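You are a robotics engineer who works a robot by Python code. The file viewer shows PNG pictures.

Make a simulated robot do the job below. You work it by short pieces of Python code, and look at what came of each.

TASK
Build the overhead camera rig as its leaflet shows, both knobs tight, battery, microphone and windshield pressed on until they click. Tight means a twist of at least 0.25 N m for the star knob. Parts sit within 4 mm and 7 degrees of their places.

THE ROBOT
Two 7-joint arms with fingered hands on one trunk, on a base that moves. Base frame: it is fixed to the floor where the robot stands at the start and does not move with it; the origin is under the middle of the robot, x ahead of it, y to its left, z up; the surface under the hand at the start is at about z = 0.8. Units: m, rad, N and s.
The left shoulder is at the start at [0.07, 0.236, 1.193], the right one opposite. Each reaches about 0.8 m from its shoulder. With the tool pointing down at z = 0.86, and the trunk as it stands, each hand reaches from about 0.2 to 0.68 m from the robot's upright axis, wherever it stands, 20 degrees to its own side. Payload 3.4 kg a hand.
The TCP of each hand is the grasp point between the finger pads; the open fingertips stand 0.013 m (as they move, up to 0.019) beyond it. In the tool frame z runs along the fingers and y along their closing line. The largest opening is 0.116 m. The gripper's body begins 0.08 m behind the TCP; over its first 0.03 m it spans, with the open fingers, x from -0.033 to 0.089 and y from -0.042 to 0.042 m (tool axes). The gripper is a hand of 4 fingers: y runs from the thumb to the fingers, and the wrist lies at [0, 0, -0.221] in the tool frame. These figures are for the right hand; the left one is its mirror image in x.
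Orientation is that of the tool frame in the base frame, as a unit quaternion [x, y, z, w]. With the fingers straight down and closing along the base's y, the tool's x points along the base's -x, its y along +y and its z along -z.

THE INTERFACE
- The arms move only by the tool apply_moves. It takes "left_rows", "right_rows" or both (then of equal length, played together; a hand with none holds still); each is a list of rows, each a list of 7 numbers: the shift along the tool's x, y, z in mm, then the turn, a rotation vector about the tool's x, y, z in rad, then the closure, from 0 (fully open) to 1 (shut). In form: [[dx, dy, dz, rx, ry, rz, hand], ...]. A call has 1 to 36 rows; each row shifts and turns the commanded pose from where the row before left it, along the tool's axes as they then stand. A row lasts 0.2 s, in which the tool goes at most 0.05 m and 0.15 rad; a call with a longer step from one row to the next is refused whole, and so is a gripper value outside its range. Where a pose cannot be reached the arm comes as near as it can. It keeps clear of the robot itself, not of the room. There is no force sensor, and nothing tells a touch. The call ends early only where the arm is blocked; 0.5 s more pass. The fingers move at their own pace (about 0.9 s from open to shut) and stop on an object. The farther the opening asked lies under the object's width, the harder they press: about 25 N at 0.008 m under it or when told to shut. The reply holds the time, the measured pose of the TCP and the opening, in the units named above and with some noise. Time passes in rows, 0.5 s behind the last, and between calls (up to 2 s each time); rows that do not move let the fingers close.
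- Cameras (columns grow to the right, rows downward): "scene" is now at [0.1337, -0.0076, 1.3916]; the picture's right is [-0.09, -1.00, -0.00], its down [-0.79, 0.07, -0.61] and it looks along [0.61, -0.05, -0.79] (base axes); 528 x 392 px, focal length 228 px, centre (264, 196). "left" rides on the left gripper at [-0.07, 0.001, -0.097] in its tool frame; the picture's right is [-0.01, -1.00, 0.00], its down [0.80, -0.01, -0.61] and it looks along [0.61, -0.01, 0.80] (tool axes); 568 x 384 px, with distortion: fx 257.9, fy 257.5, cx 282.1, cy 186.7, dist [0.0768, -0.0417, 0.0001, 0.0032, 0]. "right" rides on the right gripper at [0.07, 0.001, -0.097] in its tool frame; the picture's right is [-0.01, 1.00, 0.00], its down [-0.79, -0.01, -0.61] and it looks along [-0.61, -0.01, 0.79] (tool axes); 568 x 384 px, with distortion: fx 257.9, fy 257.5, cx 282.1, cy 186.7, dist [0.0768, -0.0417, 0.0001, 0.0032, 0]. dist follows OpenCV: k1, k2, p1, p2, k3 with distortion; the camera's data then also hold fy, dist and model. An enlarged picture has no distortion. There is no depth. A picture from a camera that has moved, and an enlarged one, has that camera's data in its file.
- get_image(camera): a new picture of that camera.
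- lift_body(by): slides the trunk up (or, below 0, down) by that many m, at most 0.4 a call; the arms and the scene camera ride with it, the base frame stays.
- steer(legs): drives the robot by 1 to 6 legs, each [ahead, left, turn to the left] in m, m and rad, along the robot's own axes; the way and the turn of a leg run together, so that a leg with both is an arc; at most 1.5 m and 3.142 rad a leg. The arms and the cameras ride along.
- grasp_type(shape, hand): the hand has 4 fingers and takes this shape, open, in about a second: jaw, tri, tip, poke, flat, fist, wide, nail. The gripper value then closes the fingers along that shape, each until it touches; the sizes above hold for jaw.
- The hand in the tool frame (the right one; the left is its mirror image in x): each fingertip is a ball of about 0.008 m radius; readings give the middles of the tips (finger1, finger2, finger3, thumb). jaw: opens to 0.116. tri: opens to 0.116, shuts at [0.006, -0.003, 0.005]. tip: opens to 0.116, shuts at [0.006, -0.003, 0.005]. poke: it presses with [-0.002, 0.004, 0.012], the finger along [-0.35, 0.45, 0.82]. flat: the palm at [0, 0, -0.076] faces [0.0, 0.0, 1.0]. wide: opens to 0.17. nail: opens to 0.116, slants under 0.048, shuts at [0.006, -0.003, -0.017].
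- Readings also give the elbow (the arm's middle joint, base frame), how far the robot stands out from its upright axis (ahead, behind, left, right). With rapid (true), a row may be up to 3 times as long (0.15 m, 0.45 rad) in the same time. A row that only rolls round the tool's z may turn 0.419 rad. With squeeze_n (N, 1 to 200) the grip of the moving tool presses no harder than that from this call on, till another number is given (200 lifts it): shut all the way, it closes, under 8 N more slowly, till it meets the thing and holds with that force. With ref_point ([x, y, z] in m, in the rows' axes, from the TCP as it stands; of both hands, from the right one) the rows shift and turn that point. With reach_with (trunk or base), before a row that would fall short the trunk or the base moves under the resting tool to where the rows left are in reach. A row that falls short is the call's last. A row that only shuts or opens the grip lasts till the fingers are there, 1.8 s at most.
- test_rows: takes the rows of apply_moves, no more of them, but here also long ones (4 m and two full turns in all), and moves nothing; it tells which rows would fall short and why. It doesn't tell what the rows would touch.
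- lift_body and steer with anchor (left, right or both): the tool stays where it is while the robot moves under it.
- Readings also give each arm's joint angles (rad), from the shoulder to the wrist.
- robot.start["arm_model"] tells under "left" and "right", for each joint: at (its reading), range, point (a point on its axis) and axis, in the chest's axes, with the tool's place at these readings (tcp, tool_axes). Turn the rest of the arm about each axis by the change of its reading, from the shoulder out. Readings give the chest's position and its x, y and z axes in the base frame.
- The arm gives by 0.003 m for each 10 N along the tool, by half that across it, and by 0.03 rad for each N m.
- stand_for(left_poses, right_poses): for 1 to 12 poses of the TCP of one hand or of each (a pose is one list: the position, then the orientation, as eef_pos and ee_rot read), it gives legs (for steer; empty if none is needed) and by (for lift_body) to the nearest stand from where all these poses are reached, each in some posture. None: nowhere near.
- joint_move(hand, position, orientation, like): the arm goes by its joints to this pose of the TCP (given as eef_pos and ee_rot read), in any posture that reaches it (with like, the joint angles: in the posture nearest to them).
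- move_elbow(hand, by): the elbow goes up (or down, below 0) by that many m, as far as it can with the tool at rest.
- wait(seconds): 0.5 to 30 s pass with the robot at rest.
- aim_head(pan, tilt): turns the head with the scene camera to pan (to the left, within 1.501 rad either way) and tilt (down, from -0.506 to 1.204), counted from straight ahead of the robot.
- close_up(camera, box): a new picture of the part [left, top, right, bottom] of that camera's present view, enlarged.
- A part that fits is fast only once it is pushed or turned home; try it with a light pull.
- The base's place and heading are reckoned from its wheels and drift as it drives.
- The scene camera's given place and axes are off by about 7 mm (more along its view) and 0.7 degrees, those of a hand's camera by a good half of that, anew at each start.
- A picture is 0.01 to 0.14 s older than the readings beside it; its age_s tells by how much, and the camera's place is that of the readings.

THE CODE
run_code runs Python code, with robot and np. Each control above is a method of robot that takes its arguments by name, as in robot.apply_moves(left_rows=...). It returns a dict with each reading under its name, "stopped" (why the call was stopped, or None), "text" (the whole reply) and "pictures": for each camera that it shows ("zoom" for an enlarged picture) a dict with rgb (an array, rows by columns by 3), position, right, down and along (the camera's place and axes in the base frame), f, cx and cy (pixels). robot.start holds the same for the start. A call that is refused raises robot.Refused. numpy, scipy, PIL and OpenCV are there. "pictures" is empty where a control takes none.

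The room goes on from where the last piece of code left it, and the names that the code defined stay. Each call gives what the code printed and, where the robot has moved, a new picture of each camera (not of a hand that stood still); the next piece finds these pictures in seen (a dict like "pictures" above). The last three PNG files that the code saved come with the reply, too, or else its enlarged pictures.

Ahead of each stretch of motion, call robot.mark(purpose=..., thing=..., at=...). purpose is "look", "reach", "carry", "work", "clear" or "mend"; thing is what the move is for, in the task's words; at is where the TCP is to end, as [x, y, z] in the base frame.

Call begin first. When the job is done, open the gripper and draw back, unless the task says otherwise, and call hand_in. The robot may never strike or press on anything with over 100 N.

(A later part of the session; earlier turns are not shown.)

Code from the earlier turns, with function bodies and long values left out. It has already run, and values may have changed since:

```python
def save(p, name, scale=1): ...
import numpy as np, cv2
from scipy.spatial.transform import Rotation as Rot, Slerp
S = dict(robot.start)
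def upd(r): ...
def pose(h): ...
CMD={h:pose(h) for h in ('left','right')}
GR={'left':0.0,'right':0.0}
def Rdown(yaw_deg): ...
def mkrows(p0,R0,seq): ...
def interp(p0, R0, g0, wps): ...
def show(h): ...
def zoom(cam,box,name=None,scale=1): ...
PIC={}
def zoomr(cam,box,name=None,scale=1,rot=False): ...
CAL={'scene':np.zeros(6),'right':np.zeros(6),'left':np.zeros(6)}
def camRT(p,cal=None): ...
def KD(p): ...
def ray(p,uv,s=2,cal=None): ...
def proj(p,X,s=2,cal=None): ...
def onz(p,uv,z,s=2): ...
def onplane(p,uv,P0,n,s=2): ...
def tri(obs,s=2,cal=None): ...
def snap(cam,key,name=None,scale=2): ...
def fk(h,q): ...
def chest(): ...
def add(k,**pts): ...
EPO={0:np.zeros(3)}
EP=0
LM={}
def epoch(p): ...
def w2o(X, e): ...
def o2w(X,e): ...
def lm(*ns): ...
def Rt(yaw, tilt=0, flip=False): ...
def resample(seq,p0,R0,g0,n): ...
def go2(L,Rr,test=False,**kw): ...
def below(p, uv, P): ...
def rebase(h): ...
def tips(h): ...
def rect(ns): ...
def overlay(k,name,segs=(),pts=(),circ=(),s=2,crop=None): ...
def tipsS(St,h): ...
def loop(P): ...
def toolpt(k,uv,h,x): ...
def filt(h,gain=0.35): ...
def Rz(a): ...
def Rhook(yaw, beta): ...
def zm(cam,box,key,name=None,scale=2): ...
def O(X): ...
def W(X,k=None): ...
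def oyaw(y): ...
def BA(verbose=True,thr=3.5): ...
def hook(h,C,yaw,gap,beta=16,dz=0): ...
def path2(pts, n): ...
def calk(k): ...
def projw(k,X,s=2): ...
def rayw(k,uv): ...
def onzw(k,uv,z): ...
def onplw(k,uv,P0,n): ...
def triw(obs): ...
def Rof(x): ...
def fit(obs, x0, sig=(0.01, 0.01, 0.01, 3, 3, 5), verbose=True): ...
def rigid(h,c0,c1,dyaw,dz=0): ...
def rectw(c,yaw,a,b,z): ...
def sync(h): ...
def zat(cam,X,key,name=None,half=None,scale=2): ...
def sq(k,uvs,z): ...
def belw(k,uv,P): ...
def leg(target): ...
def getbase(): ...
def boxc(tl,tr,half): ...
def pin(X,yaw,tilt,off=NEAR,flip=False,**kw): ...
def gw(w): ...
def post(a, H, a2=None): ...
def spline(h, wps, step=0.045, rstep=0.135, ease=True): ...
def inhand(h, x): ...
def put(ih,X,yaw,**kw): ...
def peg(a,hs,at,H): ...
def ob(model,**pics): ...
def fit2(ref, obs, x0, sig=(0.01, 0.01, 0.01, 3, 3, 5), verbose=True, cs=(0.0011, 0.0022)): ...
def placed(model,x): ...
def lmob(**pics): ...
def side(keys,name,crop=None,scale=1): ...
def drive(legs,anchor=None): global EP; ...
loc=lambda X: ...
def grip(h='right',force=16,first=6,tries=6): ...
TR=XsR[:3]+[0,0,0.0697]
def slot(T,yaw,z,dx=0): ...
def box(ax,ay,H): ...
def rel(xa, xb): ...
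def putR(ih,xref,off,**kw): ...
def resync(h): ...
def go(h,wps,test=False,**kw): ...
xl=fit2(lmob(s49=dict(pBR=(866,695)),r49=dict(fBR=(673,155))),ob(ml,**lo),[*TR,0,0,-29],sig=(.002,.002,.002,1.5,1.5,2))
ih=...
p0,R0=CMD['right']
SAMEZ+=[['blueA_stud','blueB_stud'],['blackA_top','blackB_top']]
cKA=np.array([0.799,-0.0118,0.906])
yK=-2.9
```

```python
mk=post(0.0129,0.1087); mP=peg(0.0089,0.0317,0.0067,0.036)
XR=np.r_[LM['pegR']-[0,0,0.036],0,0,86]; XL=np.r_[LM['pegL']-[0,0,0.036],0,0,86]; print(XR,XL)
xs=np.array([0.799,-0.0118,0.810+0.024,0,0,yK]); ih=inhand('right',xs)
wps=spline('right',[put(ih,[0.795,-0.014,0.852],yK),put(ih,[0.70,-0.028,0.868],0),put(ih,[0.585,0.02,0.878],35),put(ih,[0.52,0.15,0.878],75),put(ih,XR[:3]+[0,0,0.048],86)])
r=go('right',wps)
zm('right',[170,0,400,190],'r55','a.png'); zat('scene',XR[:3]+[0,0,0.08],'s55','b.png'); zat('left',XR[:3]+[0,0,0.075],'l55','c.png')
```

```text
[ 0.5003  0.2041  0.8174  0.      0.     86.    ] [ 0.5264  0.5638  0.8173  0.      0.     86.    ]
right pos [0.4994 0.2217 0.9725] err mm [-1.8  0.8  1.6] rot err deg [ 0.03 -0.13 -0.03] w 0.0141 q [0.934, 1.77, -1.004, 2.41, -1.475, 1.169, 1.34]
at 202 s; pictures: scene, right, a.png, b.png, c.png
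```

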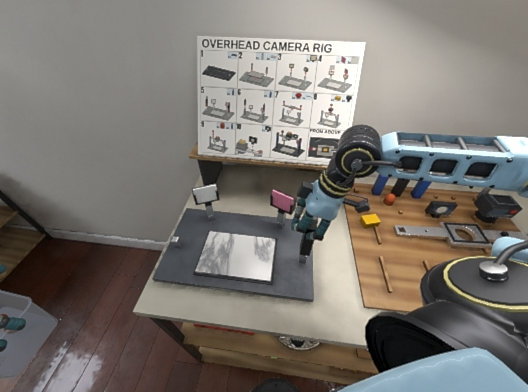

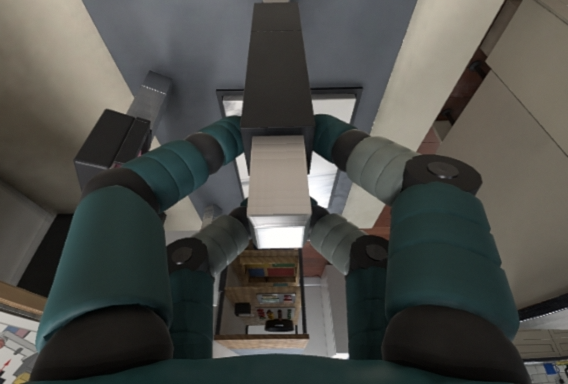

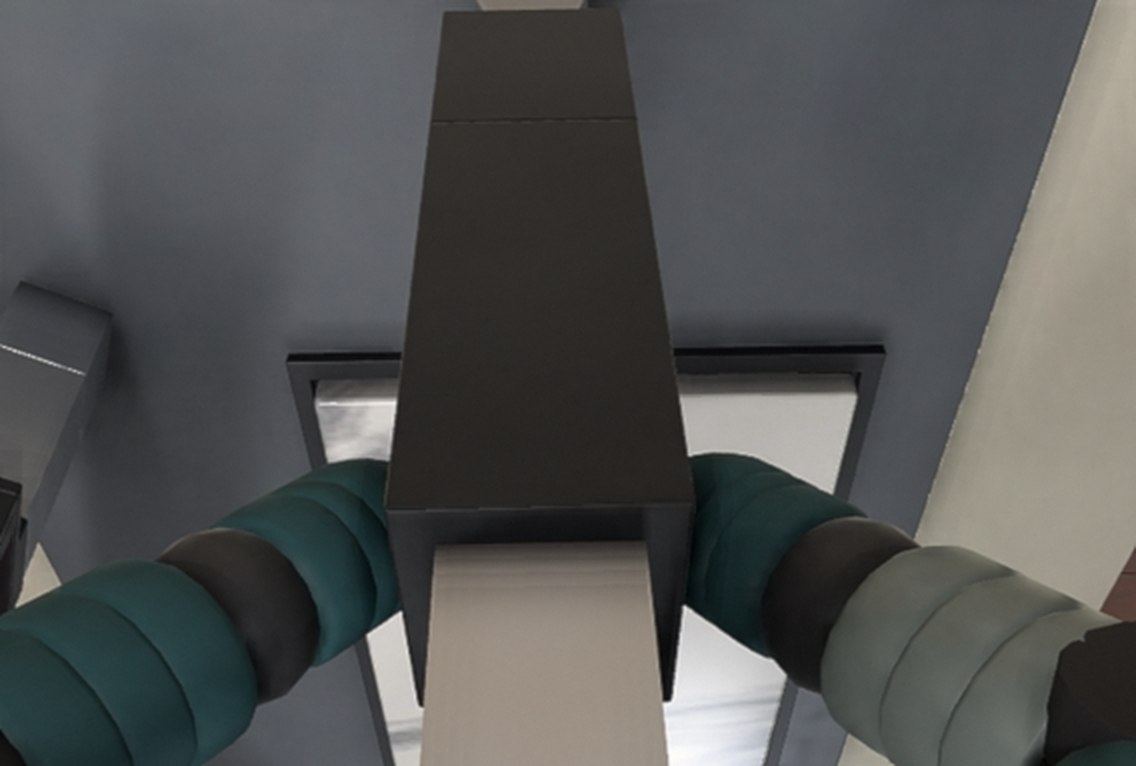

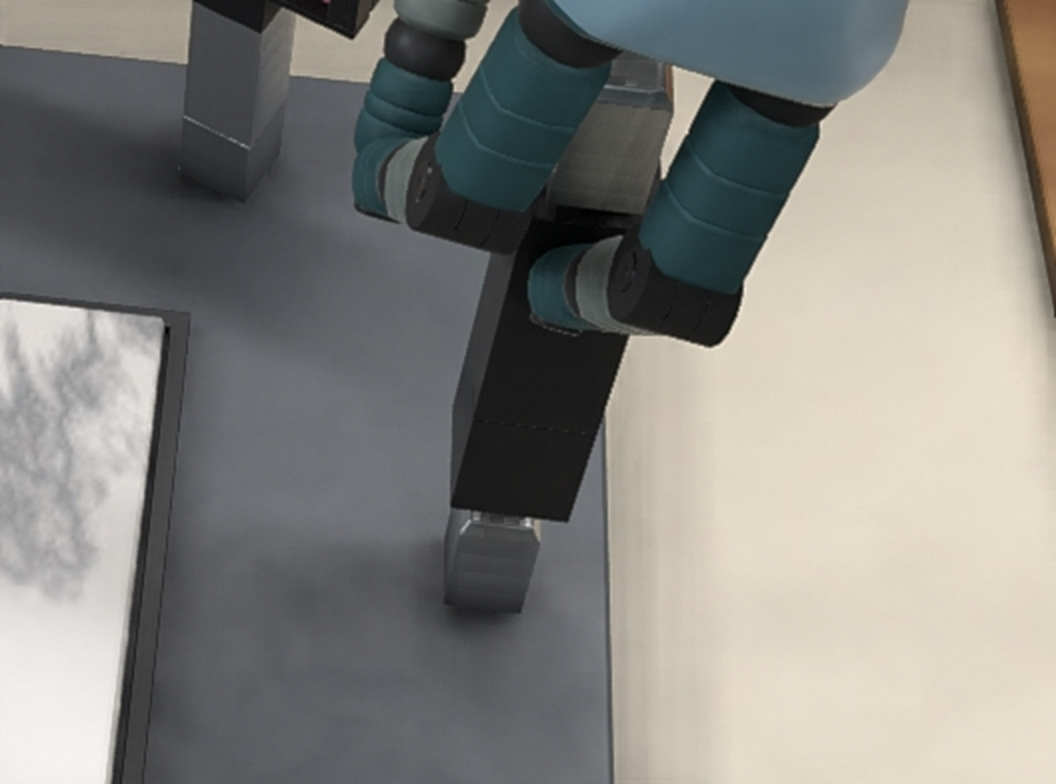

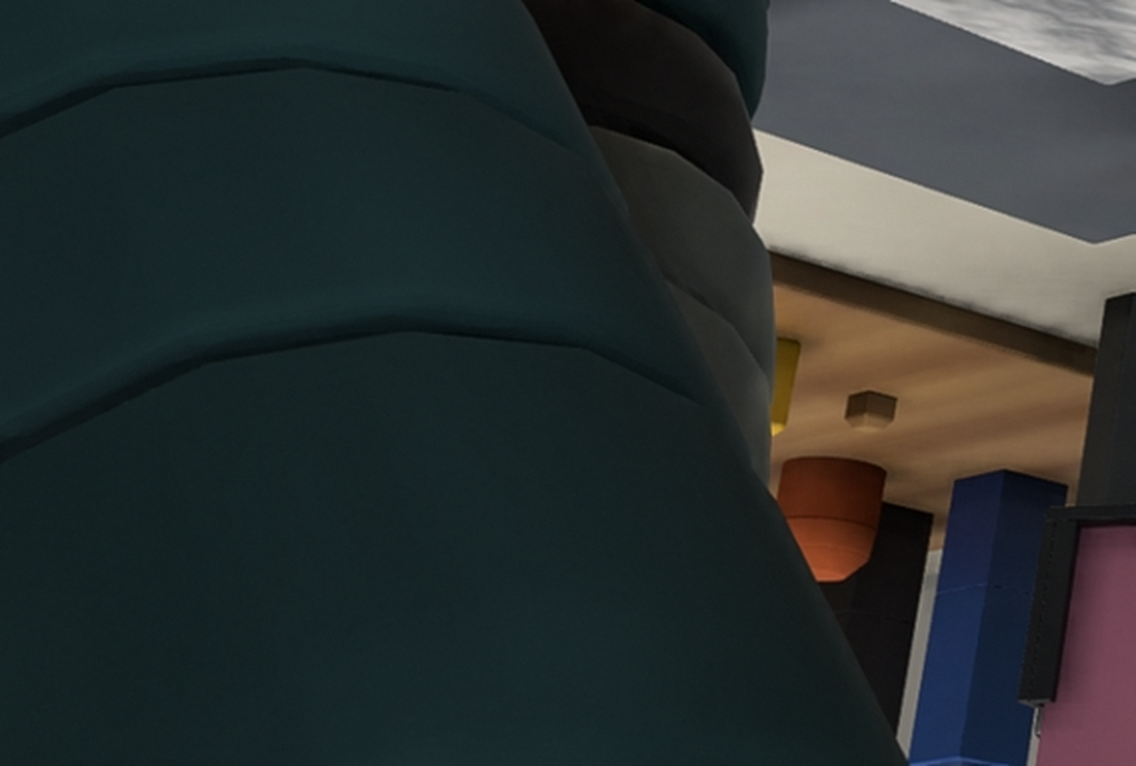

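```python
ref=ob(placed(mP,XR),r55=dict(SFL_TFL_1=(587,0),SFR_TFR_1=(476,0)),s55=dict(BFL=(521,612),BKL=(446,604),SFL=(539,541),SKL=(459,532)))+lmob(r55=dict(fFR=(886,353),fBR=(287,362)),s55=dict(fBR=(190,313)))
o2=ob(mk,r55=dict(BFL=(620,9),BFR=(443,12),TFL=(696,503),TFR=(386,509),TKL=(671,701),TKR=(419,706)),s55=dict(BFL=(568,521),BKL=(452,508),BFL_TFL=(628,338),BKR_TKR=(487,256),BKL_TKL=(512,270)))
xs=fit2(ref,o2,[*(XR[:3]+[0,0,0.048]),0,0,86]); print(rel(XR,xs))
if np.linalg.norm((xs[:2]-XR[:2]))<0.005:
    ih=inhand('right',xs)
    r=go('right',[putR(ih,XR,[0,0,0.040],n=2),putR(ih,XR,[0,0,0.024],n=4)]); print(S['right_fingertips'])
    zat('scene',XR[:3]+[0,0,0.06],'s56'); zm('right',[170,0,400,190],'r56'); side(['s56','r56'],'a.png',crop=(300,0,800,766),scale=2)
```

```text
pos [0.4999 0.2043 0.8679] tilt x,y, yaw [ 0.46 -0.92 85.82] sd [0.2 0.2 0.4] [0.15 0.15 0.31]
  rms 1.4 big []
(array([ 0.2,  0.4, 50.5]), array([-0.88, -0.52, -0.17]))
right pos [0.502  0.2218 0.9464] err mm [-1.1  0.4  2.2] rot err deg [-0.07  0.02 -0.05] w 0.014 q [0.88, 1.737, -1.047, 2.377, -1.536, 1.124, 1.335]
[[0.0193, 0.0168, 0.0047], [-0.0195, 0.0041, 0.0042], [-0.019, -0.0067, 0.0032], [0.0191, -0.0179, 0.0042]]
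at 204 s; pictures: scene, right, a.png
```

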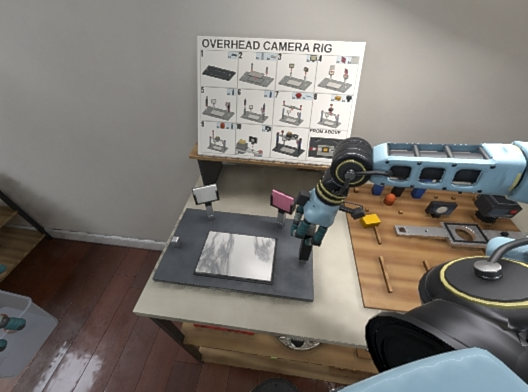

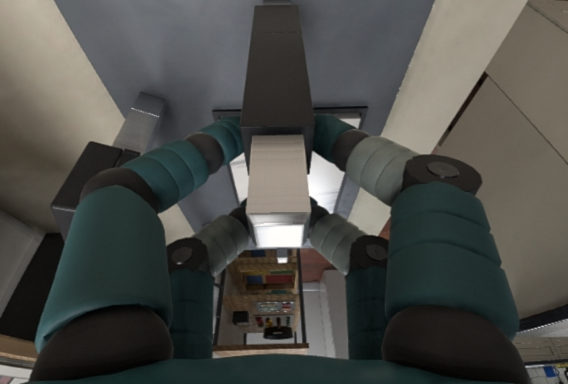

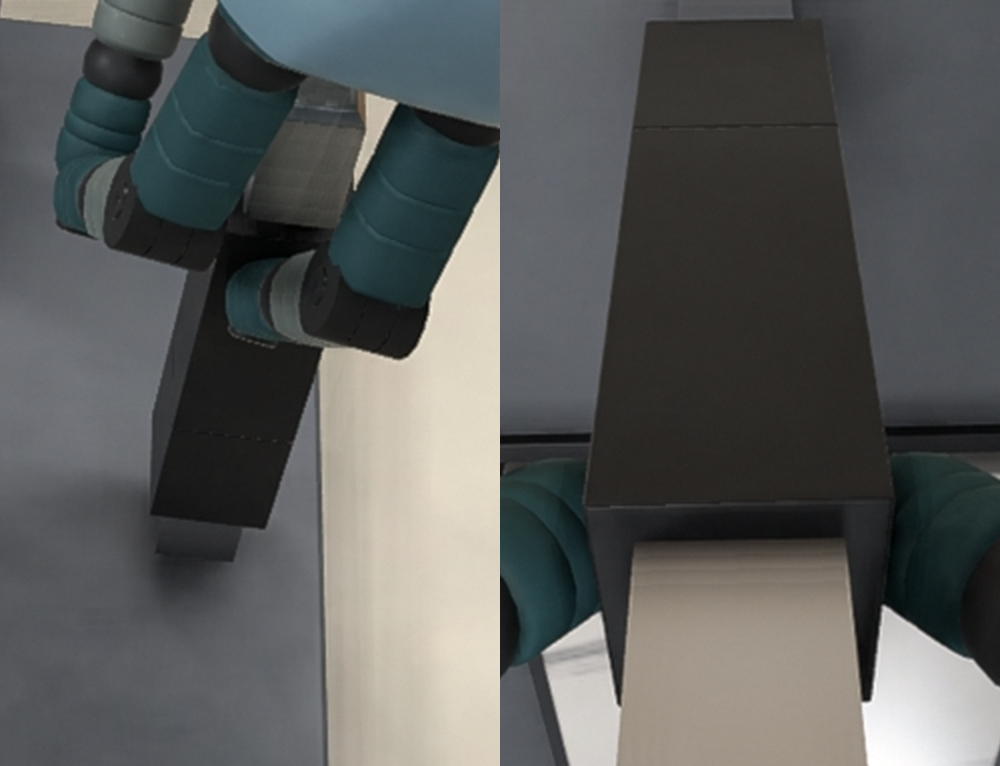

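```python
import inspect
show('right'); show('left')
print(ih)
print({k:np.round(v,4).tolist() for k,v in LM.items()})
```

```text
right pos [0.502  0.2218 0.9464] err mm [-1.1  0.4  2.2] rot err deg [-0.07  0.02 -0.05] w 0.014 q [0.88, 1.737, -1.047, 2.377, -1.536, 1.124, 1.335]
left pos [0.2927 0.7444 0.9998] err mm [-0.3 -0.6  1.3] rot err deg [0.14 0.07 0.02] w 0.1175 q [1.302, 1.239, -1.239, 1.85, -1.349, 1.325, 0.853]
(array([0.0442, 0.0004, 0.0944]), array([[-0.9637,  0.0013, -0.2669],
       [-0.0029,  0.9999,  0.0154],
       [ 0.2669,  0.0156, -0.9636]]))
{'blueB_tl': [0.7753, -0.2078, 0.8988], 'blueB_tr': [0.7738, -0.2335, 0.8989], 'blackB_tl': [0.7793, -0.1378, 0.9187], 'blackB_tr': [0.778, -0.1637, 0.9187], 'blueA_tl': [0.7822, -0.0679, 0.8987], 'blueA_tr': [0.7809, -0.0939, 0.8988], 'blueA_bl': [0.7817, -0.0679, 0.8101], 'standA_tl': [0.7737, -0.281, 0.8795], 'standA_tr': [0.7729, -0.3006, 0.8795], 'standB_tl': [0.7709, -0.3408, 0.8795], 'standB_tr': [0.7698, -0.3603, 0.8795], 'mon_tl': [0.6911, -0.21, 0.8717], 'mon_tr': [0.6873, -0.2834, 0.8716], 'mon_foot_l': [0.6854, -0.2365, 0.8101], 'mon_foot_r': [0.6842, -0.2566, 0.8102], 'michole': [0.6157, -0.1784, 0.8284], 'lampB_footl': [0.6907, -0.1263, 0.8101], 'lampB_footr': [0.6893, -0.1468, 0.8101], 'white_tl': [0.4932, -0.2358, 0.8658], 'fBL': [0.5813, 0.4852, 0.8223], 'fBR': [0.5663, 0.274, 0.8222], 'fFR': [0.4253, 0.2838, 0.8221], 'fFL': [0.4403, 0.4952, 0.8223], 'pBL': [0.6723, 0.5826, 0.8175], 'pBR': [0.6424, 0.1648, 0.8175], 'pFR': [0.3945, 0.1819, 0.8174], 'pegR': [0.5003, 0.2041, 0.8534], 'sR': [0.6165, 0.2643, 0.8404], 'sL': [0.6331, 0.4878, 0.8405], 'pegL': [0.5264, 0.5638, 0.8533], 'tFL': [0.3892, 0.0572, 0.81], 'gFL': [0.4324, 0.0275, 0.8319], 'gFR': [0.417, -0.1709, 0.8318], 'gBL': [0.5609, 0.0175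, 0.8319], 'gBR': [0.5456, -0.1808, 0.8319], 'standB_bl': [0.7708, -0.3411, 0.8101], 'blueB_bl': [0.7744, -0.2081, 0.8101], 'blueB_br': [0.773, -0.2335, 0.8102], 'bayFL': [0.67, -0.3668, 0.9066], 'bayFR': [0.6677, -0.4251, 0.9067], 'bayBL': [0.7101, -0.3692, 0.9065], 'bayBR': [0.7067, -0.4271, 0.9067], 'mic': [0.7764, -0.4315, 0.8797], 'bLF': [0.6031, -0.0912, 0.8238], 'bLB': [0.6363, -0.0927, 0.8239], 'bRF': [0.581, -0.4796, 0.85], 'bRB': [0.6135, -0.4814, 0.85], 'cFL': [0.5734, -0.2323, 0.8314], 'cFR': [0.568, -0.3394, 0.8368], 'cBL': [0.6521, -0.2362, 0.8319], 'cBR': [0.6468, -0.3433, 0.8372], 'hBL': [0.5567, 0.0185, 0.8319], 'hBR': [0.5413, -0.1807, 0.8319], 'hFR': [0.4125, -0.1707, 0.832], 'hFL': [0.428, 0.0285, 0.8319], 'iBL': [0.5566, 0.0185, 0.8319], 'iBR': [0.5413, -0.1804, 0.8319], 'iFR': [0.4127, -0.1705, 0.8319], 'iFL': [0.4281, 0.0285, 0.8319], 'fiBL': [0.5766, 0.4809, 0.8222], 'stB': [0.7807, -0.3509, 0.8931], 'stA': [0.784, -0.2906, 0.8931], 'topR': [0.6194, 0.264, 0.8995], 'LB_tbR': [0.7108, -0.1719, 0.8719], 'LB_tbL': [0.7139, -0.1035, 0.8718], 'LB_tfR': [0.696, -0.1718, 0.87], 'LB_tfL': [0.6994, -0.1027, 0.87], 'LB_rbR': [0.686, -0.1712, 0.8265], 'LB_rbL': [0.6894, -0.1018, 0.8265], 'LB_rtR': [0.6855, -0.1715, 0.8665], 'LB_rtL': [0.689, -0.1021, 0.8665], 'LA_footr': [0.6948, -0.0369, 0.8101], 'LA_footl': [0.6958, -0.017, 0.8101], 'LA_rbR': [0.6914, -0.0615, 0.8264], 'LA_tbR': [0.716, -0.0622, 0.8718], 'LA_tbL': [0.7191, 0.0061, 0.8718], 'LA_tfL': [0.7049, 0.0071, 0.87], 'LA_tfR': [0.7012, -0.0617, 0.87], 'LA_rbL': [0.6948, 0.0079, 0.8264], 'LA_rtL': [0.6941, 0.0075, 0.8665], 'LA_rtR': [0.6909, -0.0613, 0.8665], 'white_tr': [0.49, -0.2981, 0.866], 'white_tlb': [0.4969, -0.236, 0.8658], 'white_trb': [0.4938, -0.2984, 0.866], 'pink_tl': [0.4232, -0.2327, 0.8662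], 'pink_tr': [0.4206, -0.2948, 0.8663], 'pink_tlb': [0.4266, -0.2327, 0.8662], 'pink_trb': [0.4239, -0.2952, 0.8661], 'blackA_bl': [0.786, 0.002, 0.8102], 'blackA_br': [0.7844, -0.0238, 0.8101], 'blackA_tl': [0.7865, 0.0014, 0.9188], 'blackA_tr': [0.7857, -0.0241, 0.9187], 'blueA_br': [0.7807, -0.0939, 0.8101], 'blackA_top': [0.7995, -0.0114, 0.953], 'wind': [0.7484, -0.1123, 0.8439], 'blueA_stud': [0.7942, -0.0814, 0.9248], 'blueB_stud': [0.7876, -0.2217, 0.9248], 'blackB_top': [0.7929, -0.1517, 0.953]}
at 204 s; pictures: none, as the robot has not moved
```

```python
w=putR(ih,XR,[0,0,-0.0012],n=5)
robot.mark(purpose='carry',thing='black column (right)',at=list(map(float,w['p'])))
r=go('right',[w])
zat('scene',XR[:3]+[0,0,0.05],'cA_s','a.png',half=60)
zat('right',XR[:3]+[0,0,0.02],'cA_r','b.png',half=70)
```

```text
right pos [0.5018 0.2233 0.9231] err mm [-1.3  1.9  4.1] rot err deg [-0.14 -0.07  0.02] w 0.0141 q [0.834, 1.707, -1.087, 2.36, -1.609, 1.07, 1.347]
at 205 s; pictures: scene, right, a.png, b.png
```

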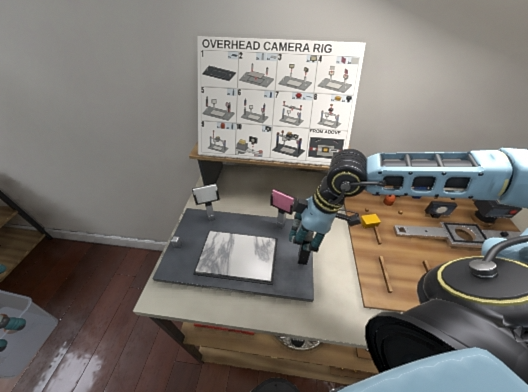

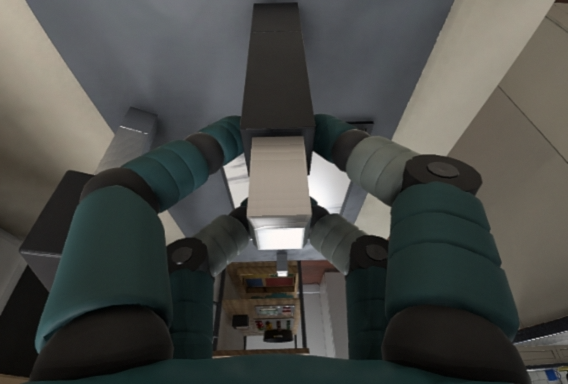

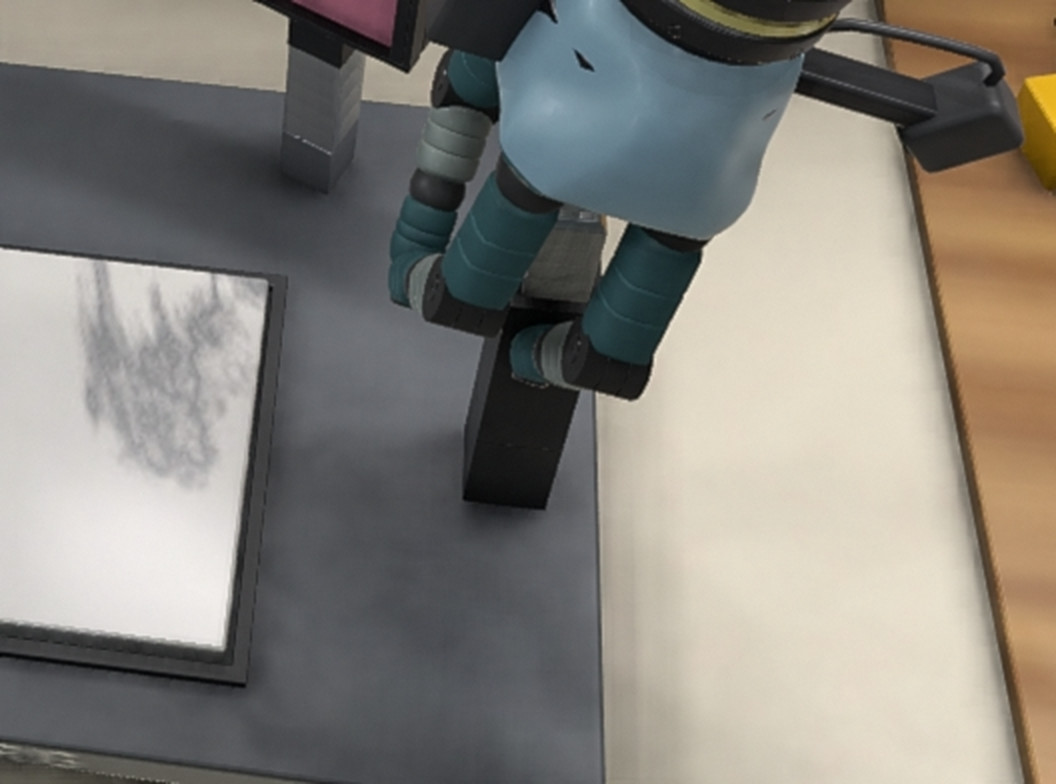

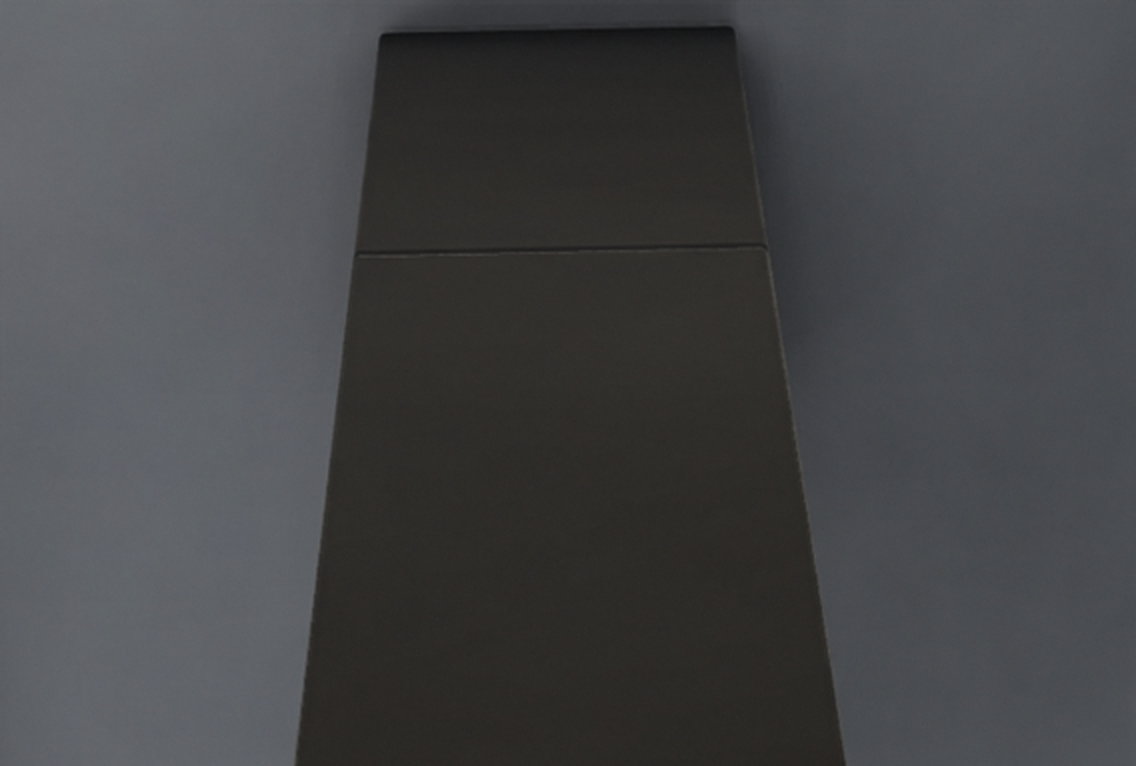

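```python
pm=placed(mk,XR)
for k in ('cA_s','cA_r'):
    print(k,{n:projw(k,pm[n])[0].round(0).tolist() for n in ('BFL','BFR','BKL','BKR')})
print(onzw('cA_s',(464,499),0.8174),onzw('cA_s',(546,509),0.8174),pm['BFL'],pm['BFR'])
print(CMD['right'],GR)
cB,yB,wB=boxc('blackB_tl','blackB_tr',0.0129); print(cB,yB,wB)
```

```text
cA_s {'BFL': [546.0, 515.0], 'BFR': [545.0, 441.0], 'BKL': [463.0, 505.0], 'BKR': [465.0, 431.0]}
cA_r {'BFL': [741.0, 2.0], 'BFR': [386.0, 10.0], 'BKL': [729.0, 368.0], 'BKR': [417.0, 375.0]}
[0.4903 0.2175 0.8174] [0.4884 0.1919 0.8174] (np.float64(0.4865333313654754), np.float64(0.19210761649502228), np.float64(0.8173885682196599)) (np.float64(0.5122704838621789), np.float64(0.19030789947242385), np.float64(0.8173885682196599))
(array([0.5031, 0.2214, 0.919 ]), array([[-0.074 , -0.9972,  0.0045],
       [-0.9609,  0.0725,  0.2673],
       [-0.2669,  0.0154, -0.9636]])) {'left': 0.3, 'right': 1.0}
[ 0.7915 -0.1514  0.9187] -3.009627470978263 0.025901522002709197
at 205 s; pictures: none, as the robot has not moved
```

```python
print({n:projw('cA_s',LM[n])[0].round(0).tolist() for n in ('fFR','fBR','pFR','pBR')})
x=fit2(lmob(cA_s=dict(fFR=(245,681),fBR=(287,277))),ob(mk,cA_s=dict(BFL=(546,509),BKL=(464,499))),XR,sig=(.0003,.0003,.01,.5,.5,1))
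print(rel(np.array(XR),x))
zat('left',XR[:3]+[0,0,0.03],'cA_l','c.png',half=50)
```

```text
{'fFR': [248.0, 684.0], 'fBR': [288.0, 277.0], 'pFR': [607.0, 820.0], 'pBR': [588.0, 125.0]}
pos [0.5003 0.2039 0.8203] tilt x,y, yaw [ 0.03 -0.   86.25] sd [0.3 0.3 1.1] [0.49 0.5  0.79]
  rms 0.7 big []
(array([-0.2,  0. ,  2.9]), array([ 0.  , -0.03,  0.25]))
at 205 s; pictures: c.png
```

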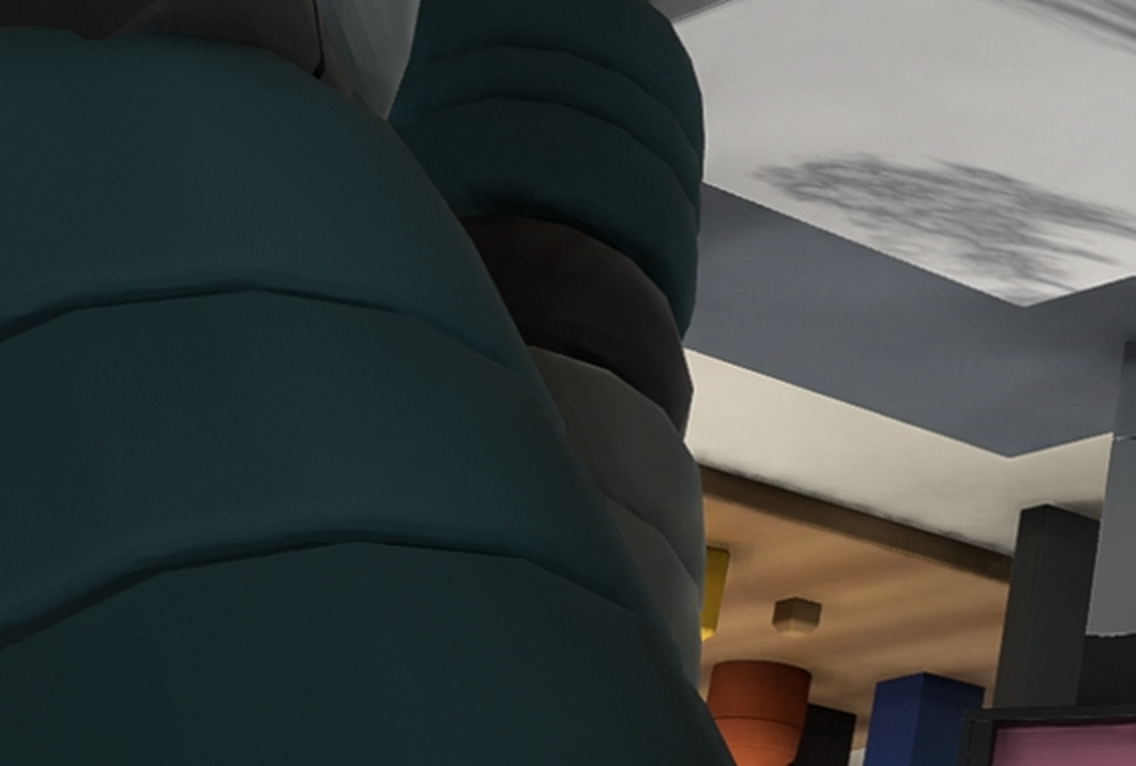

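```python
w=putR(ih,XR,[0,0,-0.0035],n=2)
robot.mark(purpose='work',thing='black column (right)',at=list(map(float,w['p'])))
r=go('right',[w])
zat('scene',XR[:3]+[0,0,0.05],'cA_s2','a.png',half=60)
print(S['right_fingertips'])
```

```text
right pos [0.5021 0.2233 0.9228] err mm [-1.   1.9  6.1] rot err deg [-0.31 -0.05 -0.06] w 0.0141 q [0.833, 1.705, -1.086, 2.358, -1.611, 1.073, 1.349]
[[0.0193, 0.0166, 0.004], [-0.0195, 0.0041, 0.0042], [-0.019, -0.0067, 0.0032], [0.0191, -0.0179, 0.0042]]
at 206 s; pictures: scene, a.png
```

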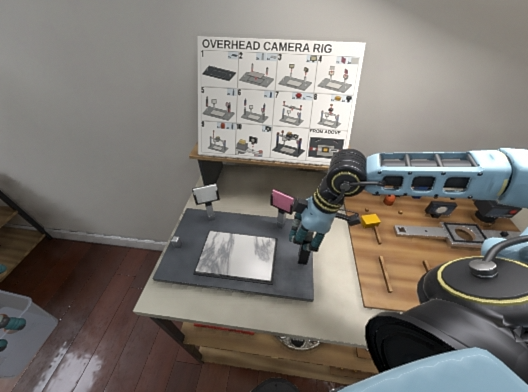

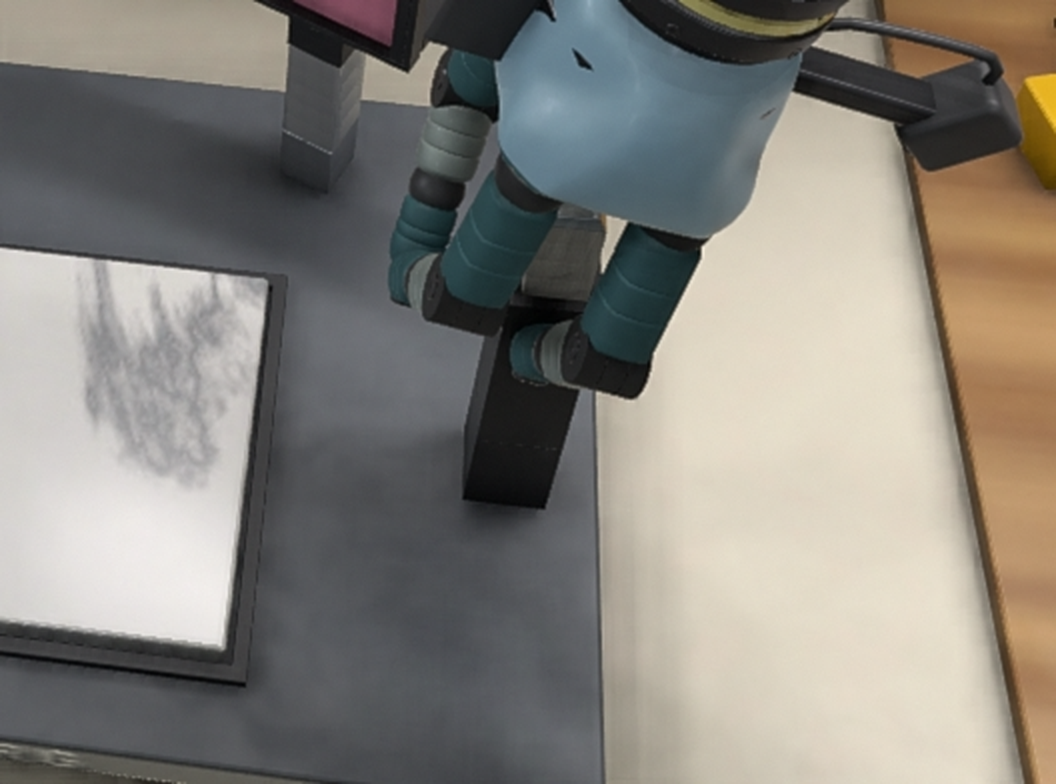

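```python
XbB=np.array([cB[0],cB[1],0.8101,0,0,-2.9])
G=pin([cB[0],cB[1],0.906],-2.9,30)
p0,R0=CMD['right']
robot.mark(purpose='clear',thing='black column (right)',at=list(map(float,p0+[0,-0.01,0.06])))
go('right',[dict(p=p0+[0,0,0.003],g=gw(0.042),gnow=True,n=2)])
pre=G['p']-G['R'][:,2]*0.055
wps=spline('right',[dict(p=p0+[0,-0.012,0.062],R=R0),dict(p=O([0.55,0.09,1.02]),R=Rt(oyaw(60),20)),dict(p=O([0.66,-0.08,1.01]),R=Rt(oyaw(20),27)),dict(p=pre,R=G['R'])])
robot.mark(purpose='reach',thing='second black column',at=list(map(float,G['p'])))
go('right',wps)
zat('scene',XR[:3]+[0,0,0.05],'cA_s3','a.png',half=60)
zat('right',[cB[0],cB[1],0.90],'bB_r','b.png',half=120)
```

```text
right pos [0.5031 0.2213 0.9197] err mm [-0.  -0.1  0. ] rot err deg [-0.06  0.01  0.03] w 0.0421 q [0.829, 1.707, -1.089, 2.356, -1.613, 1.065, 1.342]
right pos [ 0.775  -0.1559  0.9663] err mm [-0.6 -3.7 -0.6] rot err deg [ 0.06  0.2  -0.08] w 0.0421 q [0.942, 1.831, -1.269, 1.251, -1.377, 0.81, 1.681]
at 212 s; pictures: scene, right, a.png, b.png
```

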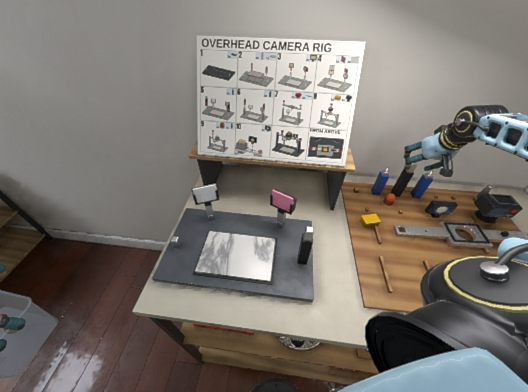

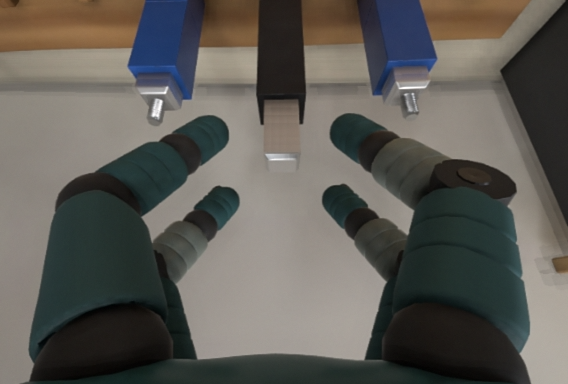

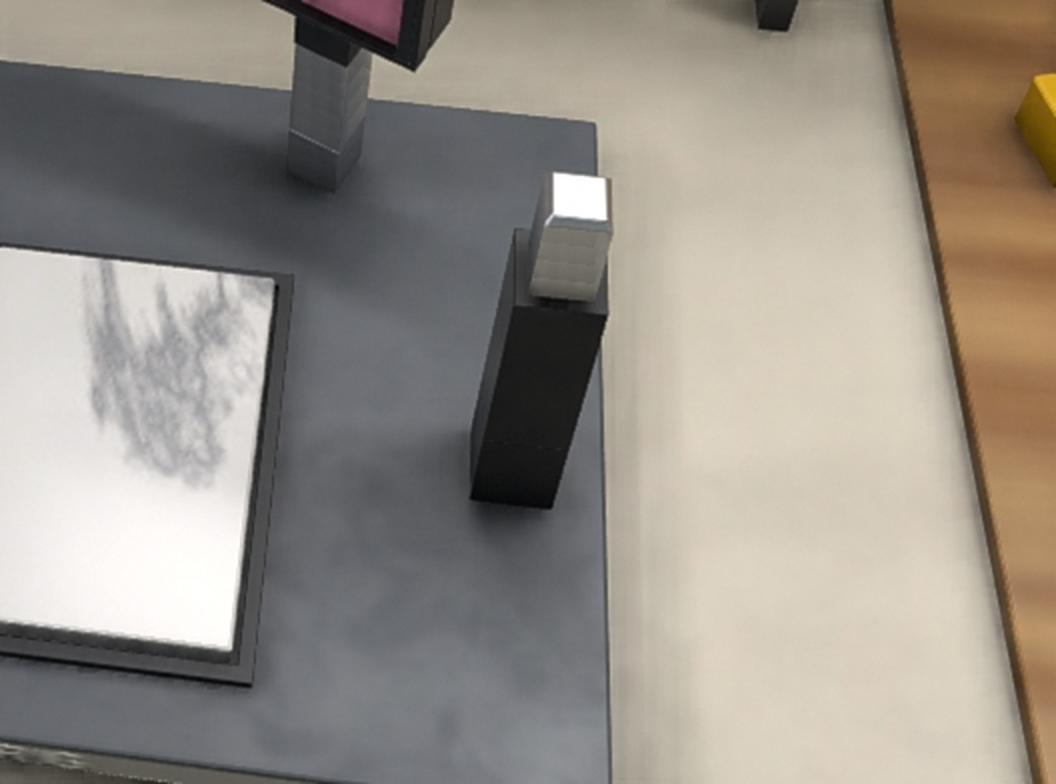

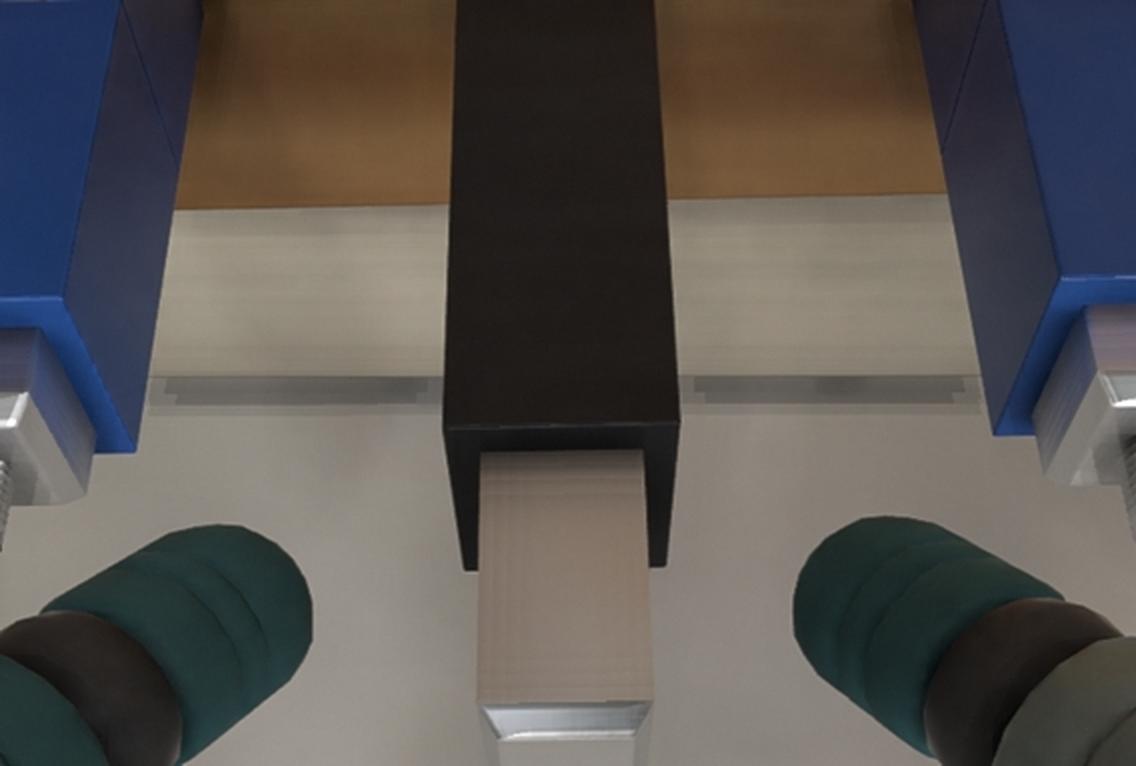

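```python
xA=fit2(lmob(cA_s3=dict(fFR=(251,684),fBR=(294,275),pBR=(596,123))),ob(mk,cA_s3=dict(BFL=(552,508),BKL=(471,498),TFL=(607,315),TKL=(514,305),TKR=(515,229))),XR,sig=(.0006,.0006,.01,1,1,2))
print(rel(np.array(XR),xA))
x=fit(ob(mk,bB_r=dict(TFR=(443,428),TFL=(680,421),TKR=(464,571),TKL=(666,567),TFR_BFR=(456,10),TFL_BFL=(655,10))),XbB,sig=(.005,.005,.001,.3,.3,1))
print(rel(XbB,x)); print(sync('right'))
```

```text
pos [0.5006 0.204  0.8204] tilt x,y, yaw [-0.15 -0.07 85.92] sd [0.6 0.4 1.3] [0.21 0.29 0.69]
  rms 0.9 big []
(array([-0.1, -0.3,  3. ]), array([-0.09,  0.15, -0.08]))
pos [ 0.7919 -0.1524  0.8106] tilt x,y, yaw [-0.02  0.02 -2.77] sd [1.  0.4 0.7] [0.2  0.28 0.52]
  res [('bB_r', [0.0, -1.0]), ('bB_r', [-1.0, 1.0]), ('bB_r', [1.0, -0.0]), ('bB_r', [-0.0, -0.0]), ('bB_r', [-1.0]), ('bB_r', [1.0])]
(array([ 0.4, -1. ,  0.5]), array([-0.03,  0.02,  0.13]))
[-0.0002  0.0007  0.0013]
at 212 s; pictures: scene
```

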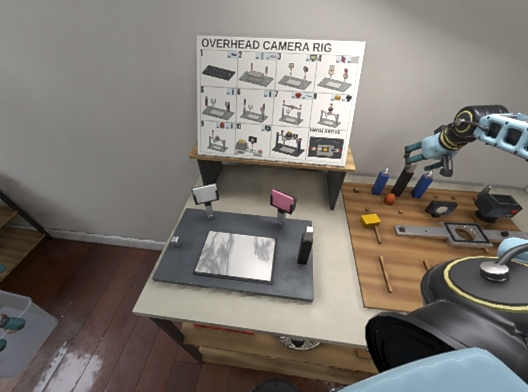

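```python
pm=placed(mk,xA)
print(belw('cA_s3',(562,450),pm['BFL']), belw('cA_s3',(482,441),pm['BKL']))
m2=dict(mk); 
for hs in (0.024,0.028,0.032,0.036,0.04):
    m2['SFL']=(-0.0129,0.0129,hs); m2['SFR']=(-0.0129,-0.0129,hs)
    print(hs); x_=fit(ob(m2,cA_r=dict(BFL=(734,28),BFR=(380,35),SFL=(767,248),SFR=(357,255),TFL_BFL=(845,760),TFR_BFR=(296,760))),xA,sig=(.003,.003,.005,1,1,2))
zat('scene',XR[:3]+[0,0,0.01],'cA_s4','a.png',half=30,scale=2)
zat('right',[cB[0],cB[1],0.82],'bB_r2','b.png',half=120)
```

```text
[0.4876 0.1945 0.8549] [0.4888 0.2183 0.8556]
0.024
pos [0.5006 0.2013 0.831 ] tilt x,y, yaw [-6.53  0.41 85.81] sd [0.2 0.4 1.3] [0.48 0.25 0.55]
  res [('cA_r', [15.0, 11.0]), ('cA_r', [-14.0, 11.0]), ('cA_r', [3.0, -13.0]), ('cA_r', [-5.0, -12.0]), ('cA_r', [17.0]), ('cA_r', [-18.0])]
0.028
pos [0.5007 0.2026 0.8267] tilt x,y, yaw [-4.18  0.22 85.81] sd [0.2 0.4 1.3] [0.42 0.23 0.54]
  res [('cA_r', [10.0, 6.0]), ('cA_r', [-9.0, 6.0]), ('cA_r', [2.0, -8.0]), ('cA_r', [-3.0, -7.0]), ('cA_r', [12.0]), ('cA_r', [-13.0])]
0.032
pos [0.5008 0.2039 0.8227] tilt x,y, yaw [-2.14  0.05 85.81] sd [0.2 0.4 1.3] [0.37 0.2  0.53]
  res [('cA_r', [5.0, 3.0]), ('cA_r', [-4.0, 2.0]), ('cA_r', [1.0, -4.0]), ('cA_r', [-3.0, -3.0]), ('cA_r', [6.0]), ('cA_r', [-7.0])]
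0.036
pos [0.5009 0.2051 0.8188] tilt x,y, yaw [-0.4  -0.09 85.81] sd [0.2 0.4 1.3] [0.33 0.19 0.52]
  res [('cA_r', [1.0, 1.0]), ('cA_r', [0.0, -0.0]), ('cA_r', [1.0, -1.0]), ('cA_r', [-2.0, 0.0]), ('cA_r', [0.0]), ('cA_r', [-1.0])]
0.04
pos [0.501  0.2063 0.8151] tilt x,y, yaw [ 1.06 -0.2  85.81] sd [0.2 0.5 1.3] [0.3  0.17 0.52]
  res [('cA_r', [-3.0, -1.0]), ('cA_r', [4.0, -2.0]), ('cA_r', [0.0, 2.0]), ('cA_r', [-2.0, 3.0]), ('cA_r', [-5.0]), ('cA_r', [4.0])]
at 212 s; pictures: a.png, b.png
```

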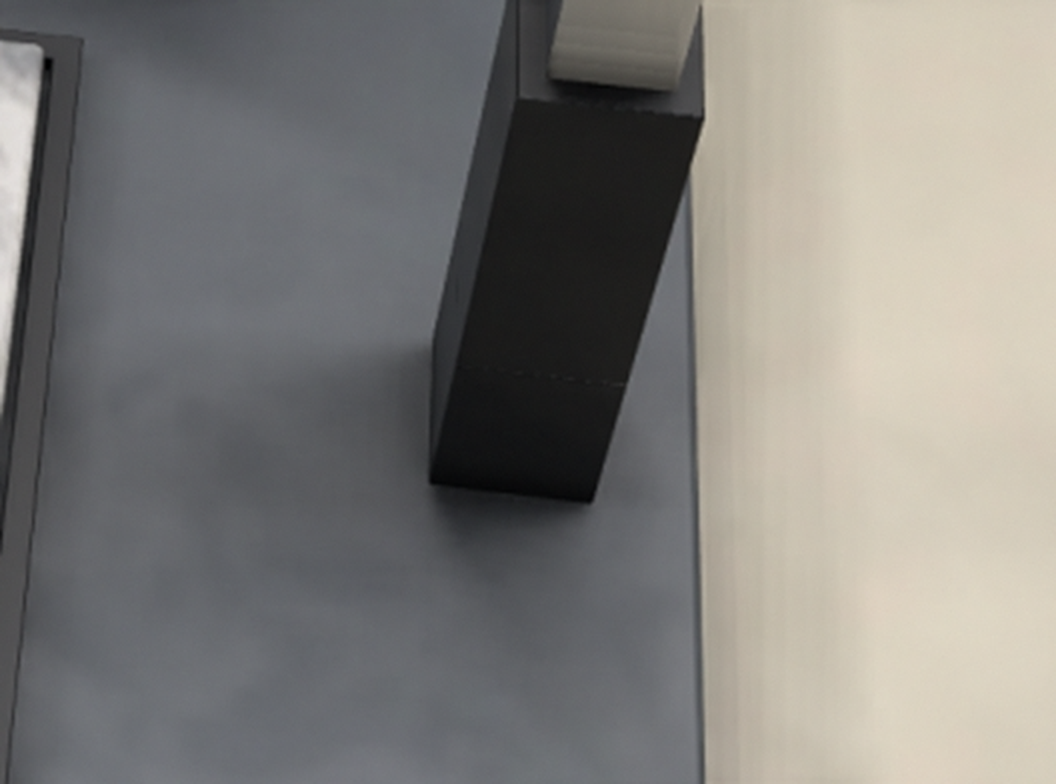

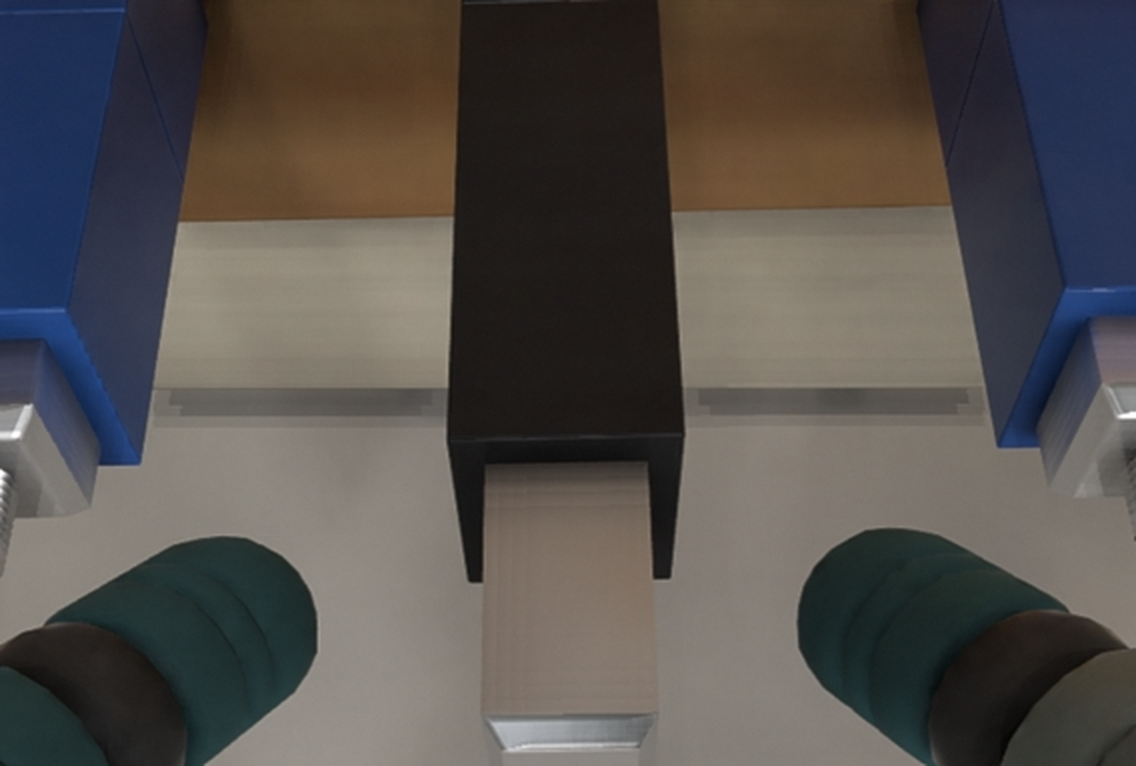

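```python
def settle(h,n=4,verbose=True):
    # mean tool pose from the camera places of a few fresh pictures
    ps=[];
    for i in range(n):
        r=robot.get_image(camera=h); upd(r); ps.append(pose(h))
    p=np.mean([a for a,b in ps],0); R=Rot.from_matrix([b for a,b in ps]).mean().as_matrix()
    pc,Rc=CMD[h]
    if verbose: print(h,'err',((p-pc)*1000).round(1),np.degrees(Rot.from_matrix(R@Rc.T).as_rotvec()).round(2),'t',S['t'])
    return p,R
settle('right')
print(PIC['bB_r']['position'],PIC['bB_r2']['position'],CMD['right'][0]+CMD['right'][1]@[0.07,0.001,-0.097])
```

```text
right err [-0.6 -3.7 -0.6] [ 0.06  0.2  -0.08] t 211.6
[ 0.6668 -0.1471  1.0159] [ 0.6668 -0.1471  1.0159] [ 0.6667 -0.1451  1.0159]
at 212 s; pictures: none, as the robot has not moved
```

```python
r=robot.get_image(camera='right'); print(r.keys()); print(r['text'][:1500])
p=r['pictures']['right']; print(p['position'],p['right'],p['down'],p['along'])
print(CAL)
pp,RR=pose('right'); print(RR.T@(np.array(p['position'])-pp))
print(CMD['right'][1].T@(np.array(p['position'])-CMD['right'][0]))
print(O([0.7915,-0.1514,0.9]),EPO[EP])
```

```text
dict_keys(['stopped', 'text', 'taken', 'pictures'])
taken
[ 0.6668 -0.1471  1.0159] [0.0658 0.9978 0.0061] [ 0.3875 -0.0313  0.9213] [ 0.9195 -0.0583 -0.3887]
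{'scene': array([ 0.0019, -0.0024,  0.0067,  0.0042,  0.0105,  0.0019]), 'right': array([ 0.0009,  0.0022,  0.0037,  0.0016, -0.0012,  0.0072]), 'left': array([-0.0016,  0.0024, -0.0068, -0.0025, -0.0016, -0.0069])}
[ 0.0695  0.0026 -0.097 ]
[ 0.0698 -0.001  -0.0969]
[ 0.7891 -0.1529  0.9   ] [ 0.0015 -0.003   0.0057]
at 212 s; pictures: none, as the robot has not moved
```

```python
G=pin([0.7919,-0.1524+0.002,0.906],-2.9,30)
robot.mark(purpose='reach',thing='second black column',at=list(map(float,G['p'])))
go('right',[dict(p=G['p'],R=G['R'],v=0.02)])
grip(force=20,first=5)
zat('right',[0.7919,-0.1524,0.87],'bB_r3','b.png',half=150)
show('right')
```

```text
right pos [ 0.8036 -0.1537  0.9192] err mm [ 0.2 -1.  -0. ] rot err deg [-0.05  0.21 -0.11] w 0.0421 q [0.913, 1.655, -1.299, 1.038, -1.339, 0.749, 1.599]
right pos [ 0.804  -0.1537  0.9188] err mm [ 0.6 -1.  -0.4] rot err deg [-0.05  0.21 -0.11] w 0.0178 q [0.913, 1.653, -1.299, 1.037, -1.337, 0.749, 1.599]
grip after 1 [[0.0188, 0.0194, 0.0039], [-0.0183, 0.005, 0.002], [-0.0197, -0.0046, 0.002], [0.0191, -0.0169, 0.0034]]
right pos [ 0.804  -0.1538  0.9188] err mm [ 0.6 -1.1 -0.4] rot err deg [-0.05  0.21 -0.11] w 0.0178 q [0.913, 1.653, -1.299, 1.037, -1.337, 0.747, 1.599]
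at 217 s; pictures: scene, right, b.png
```

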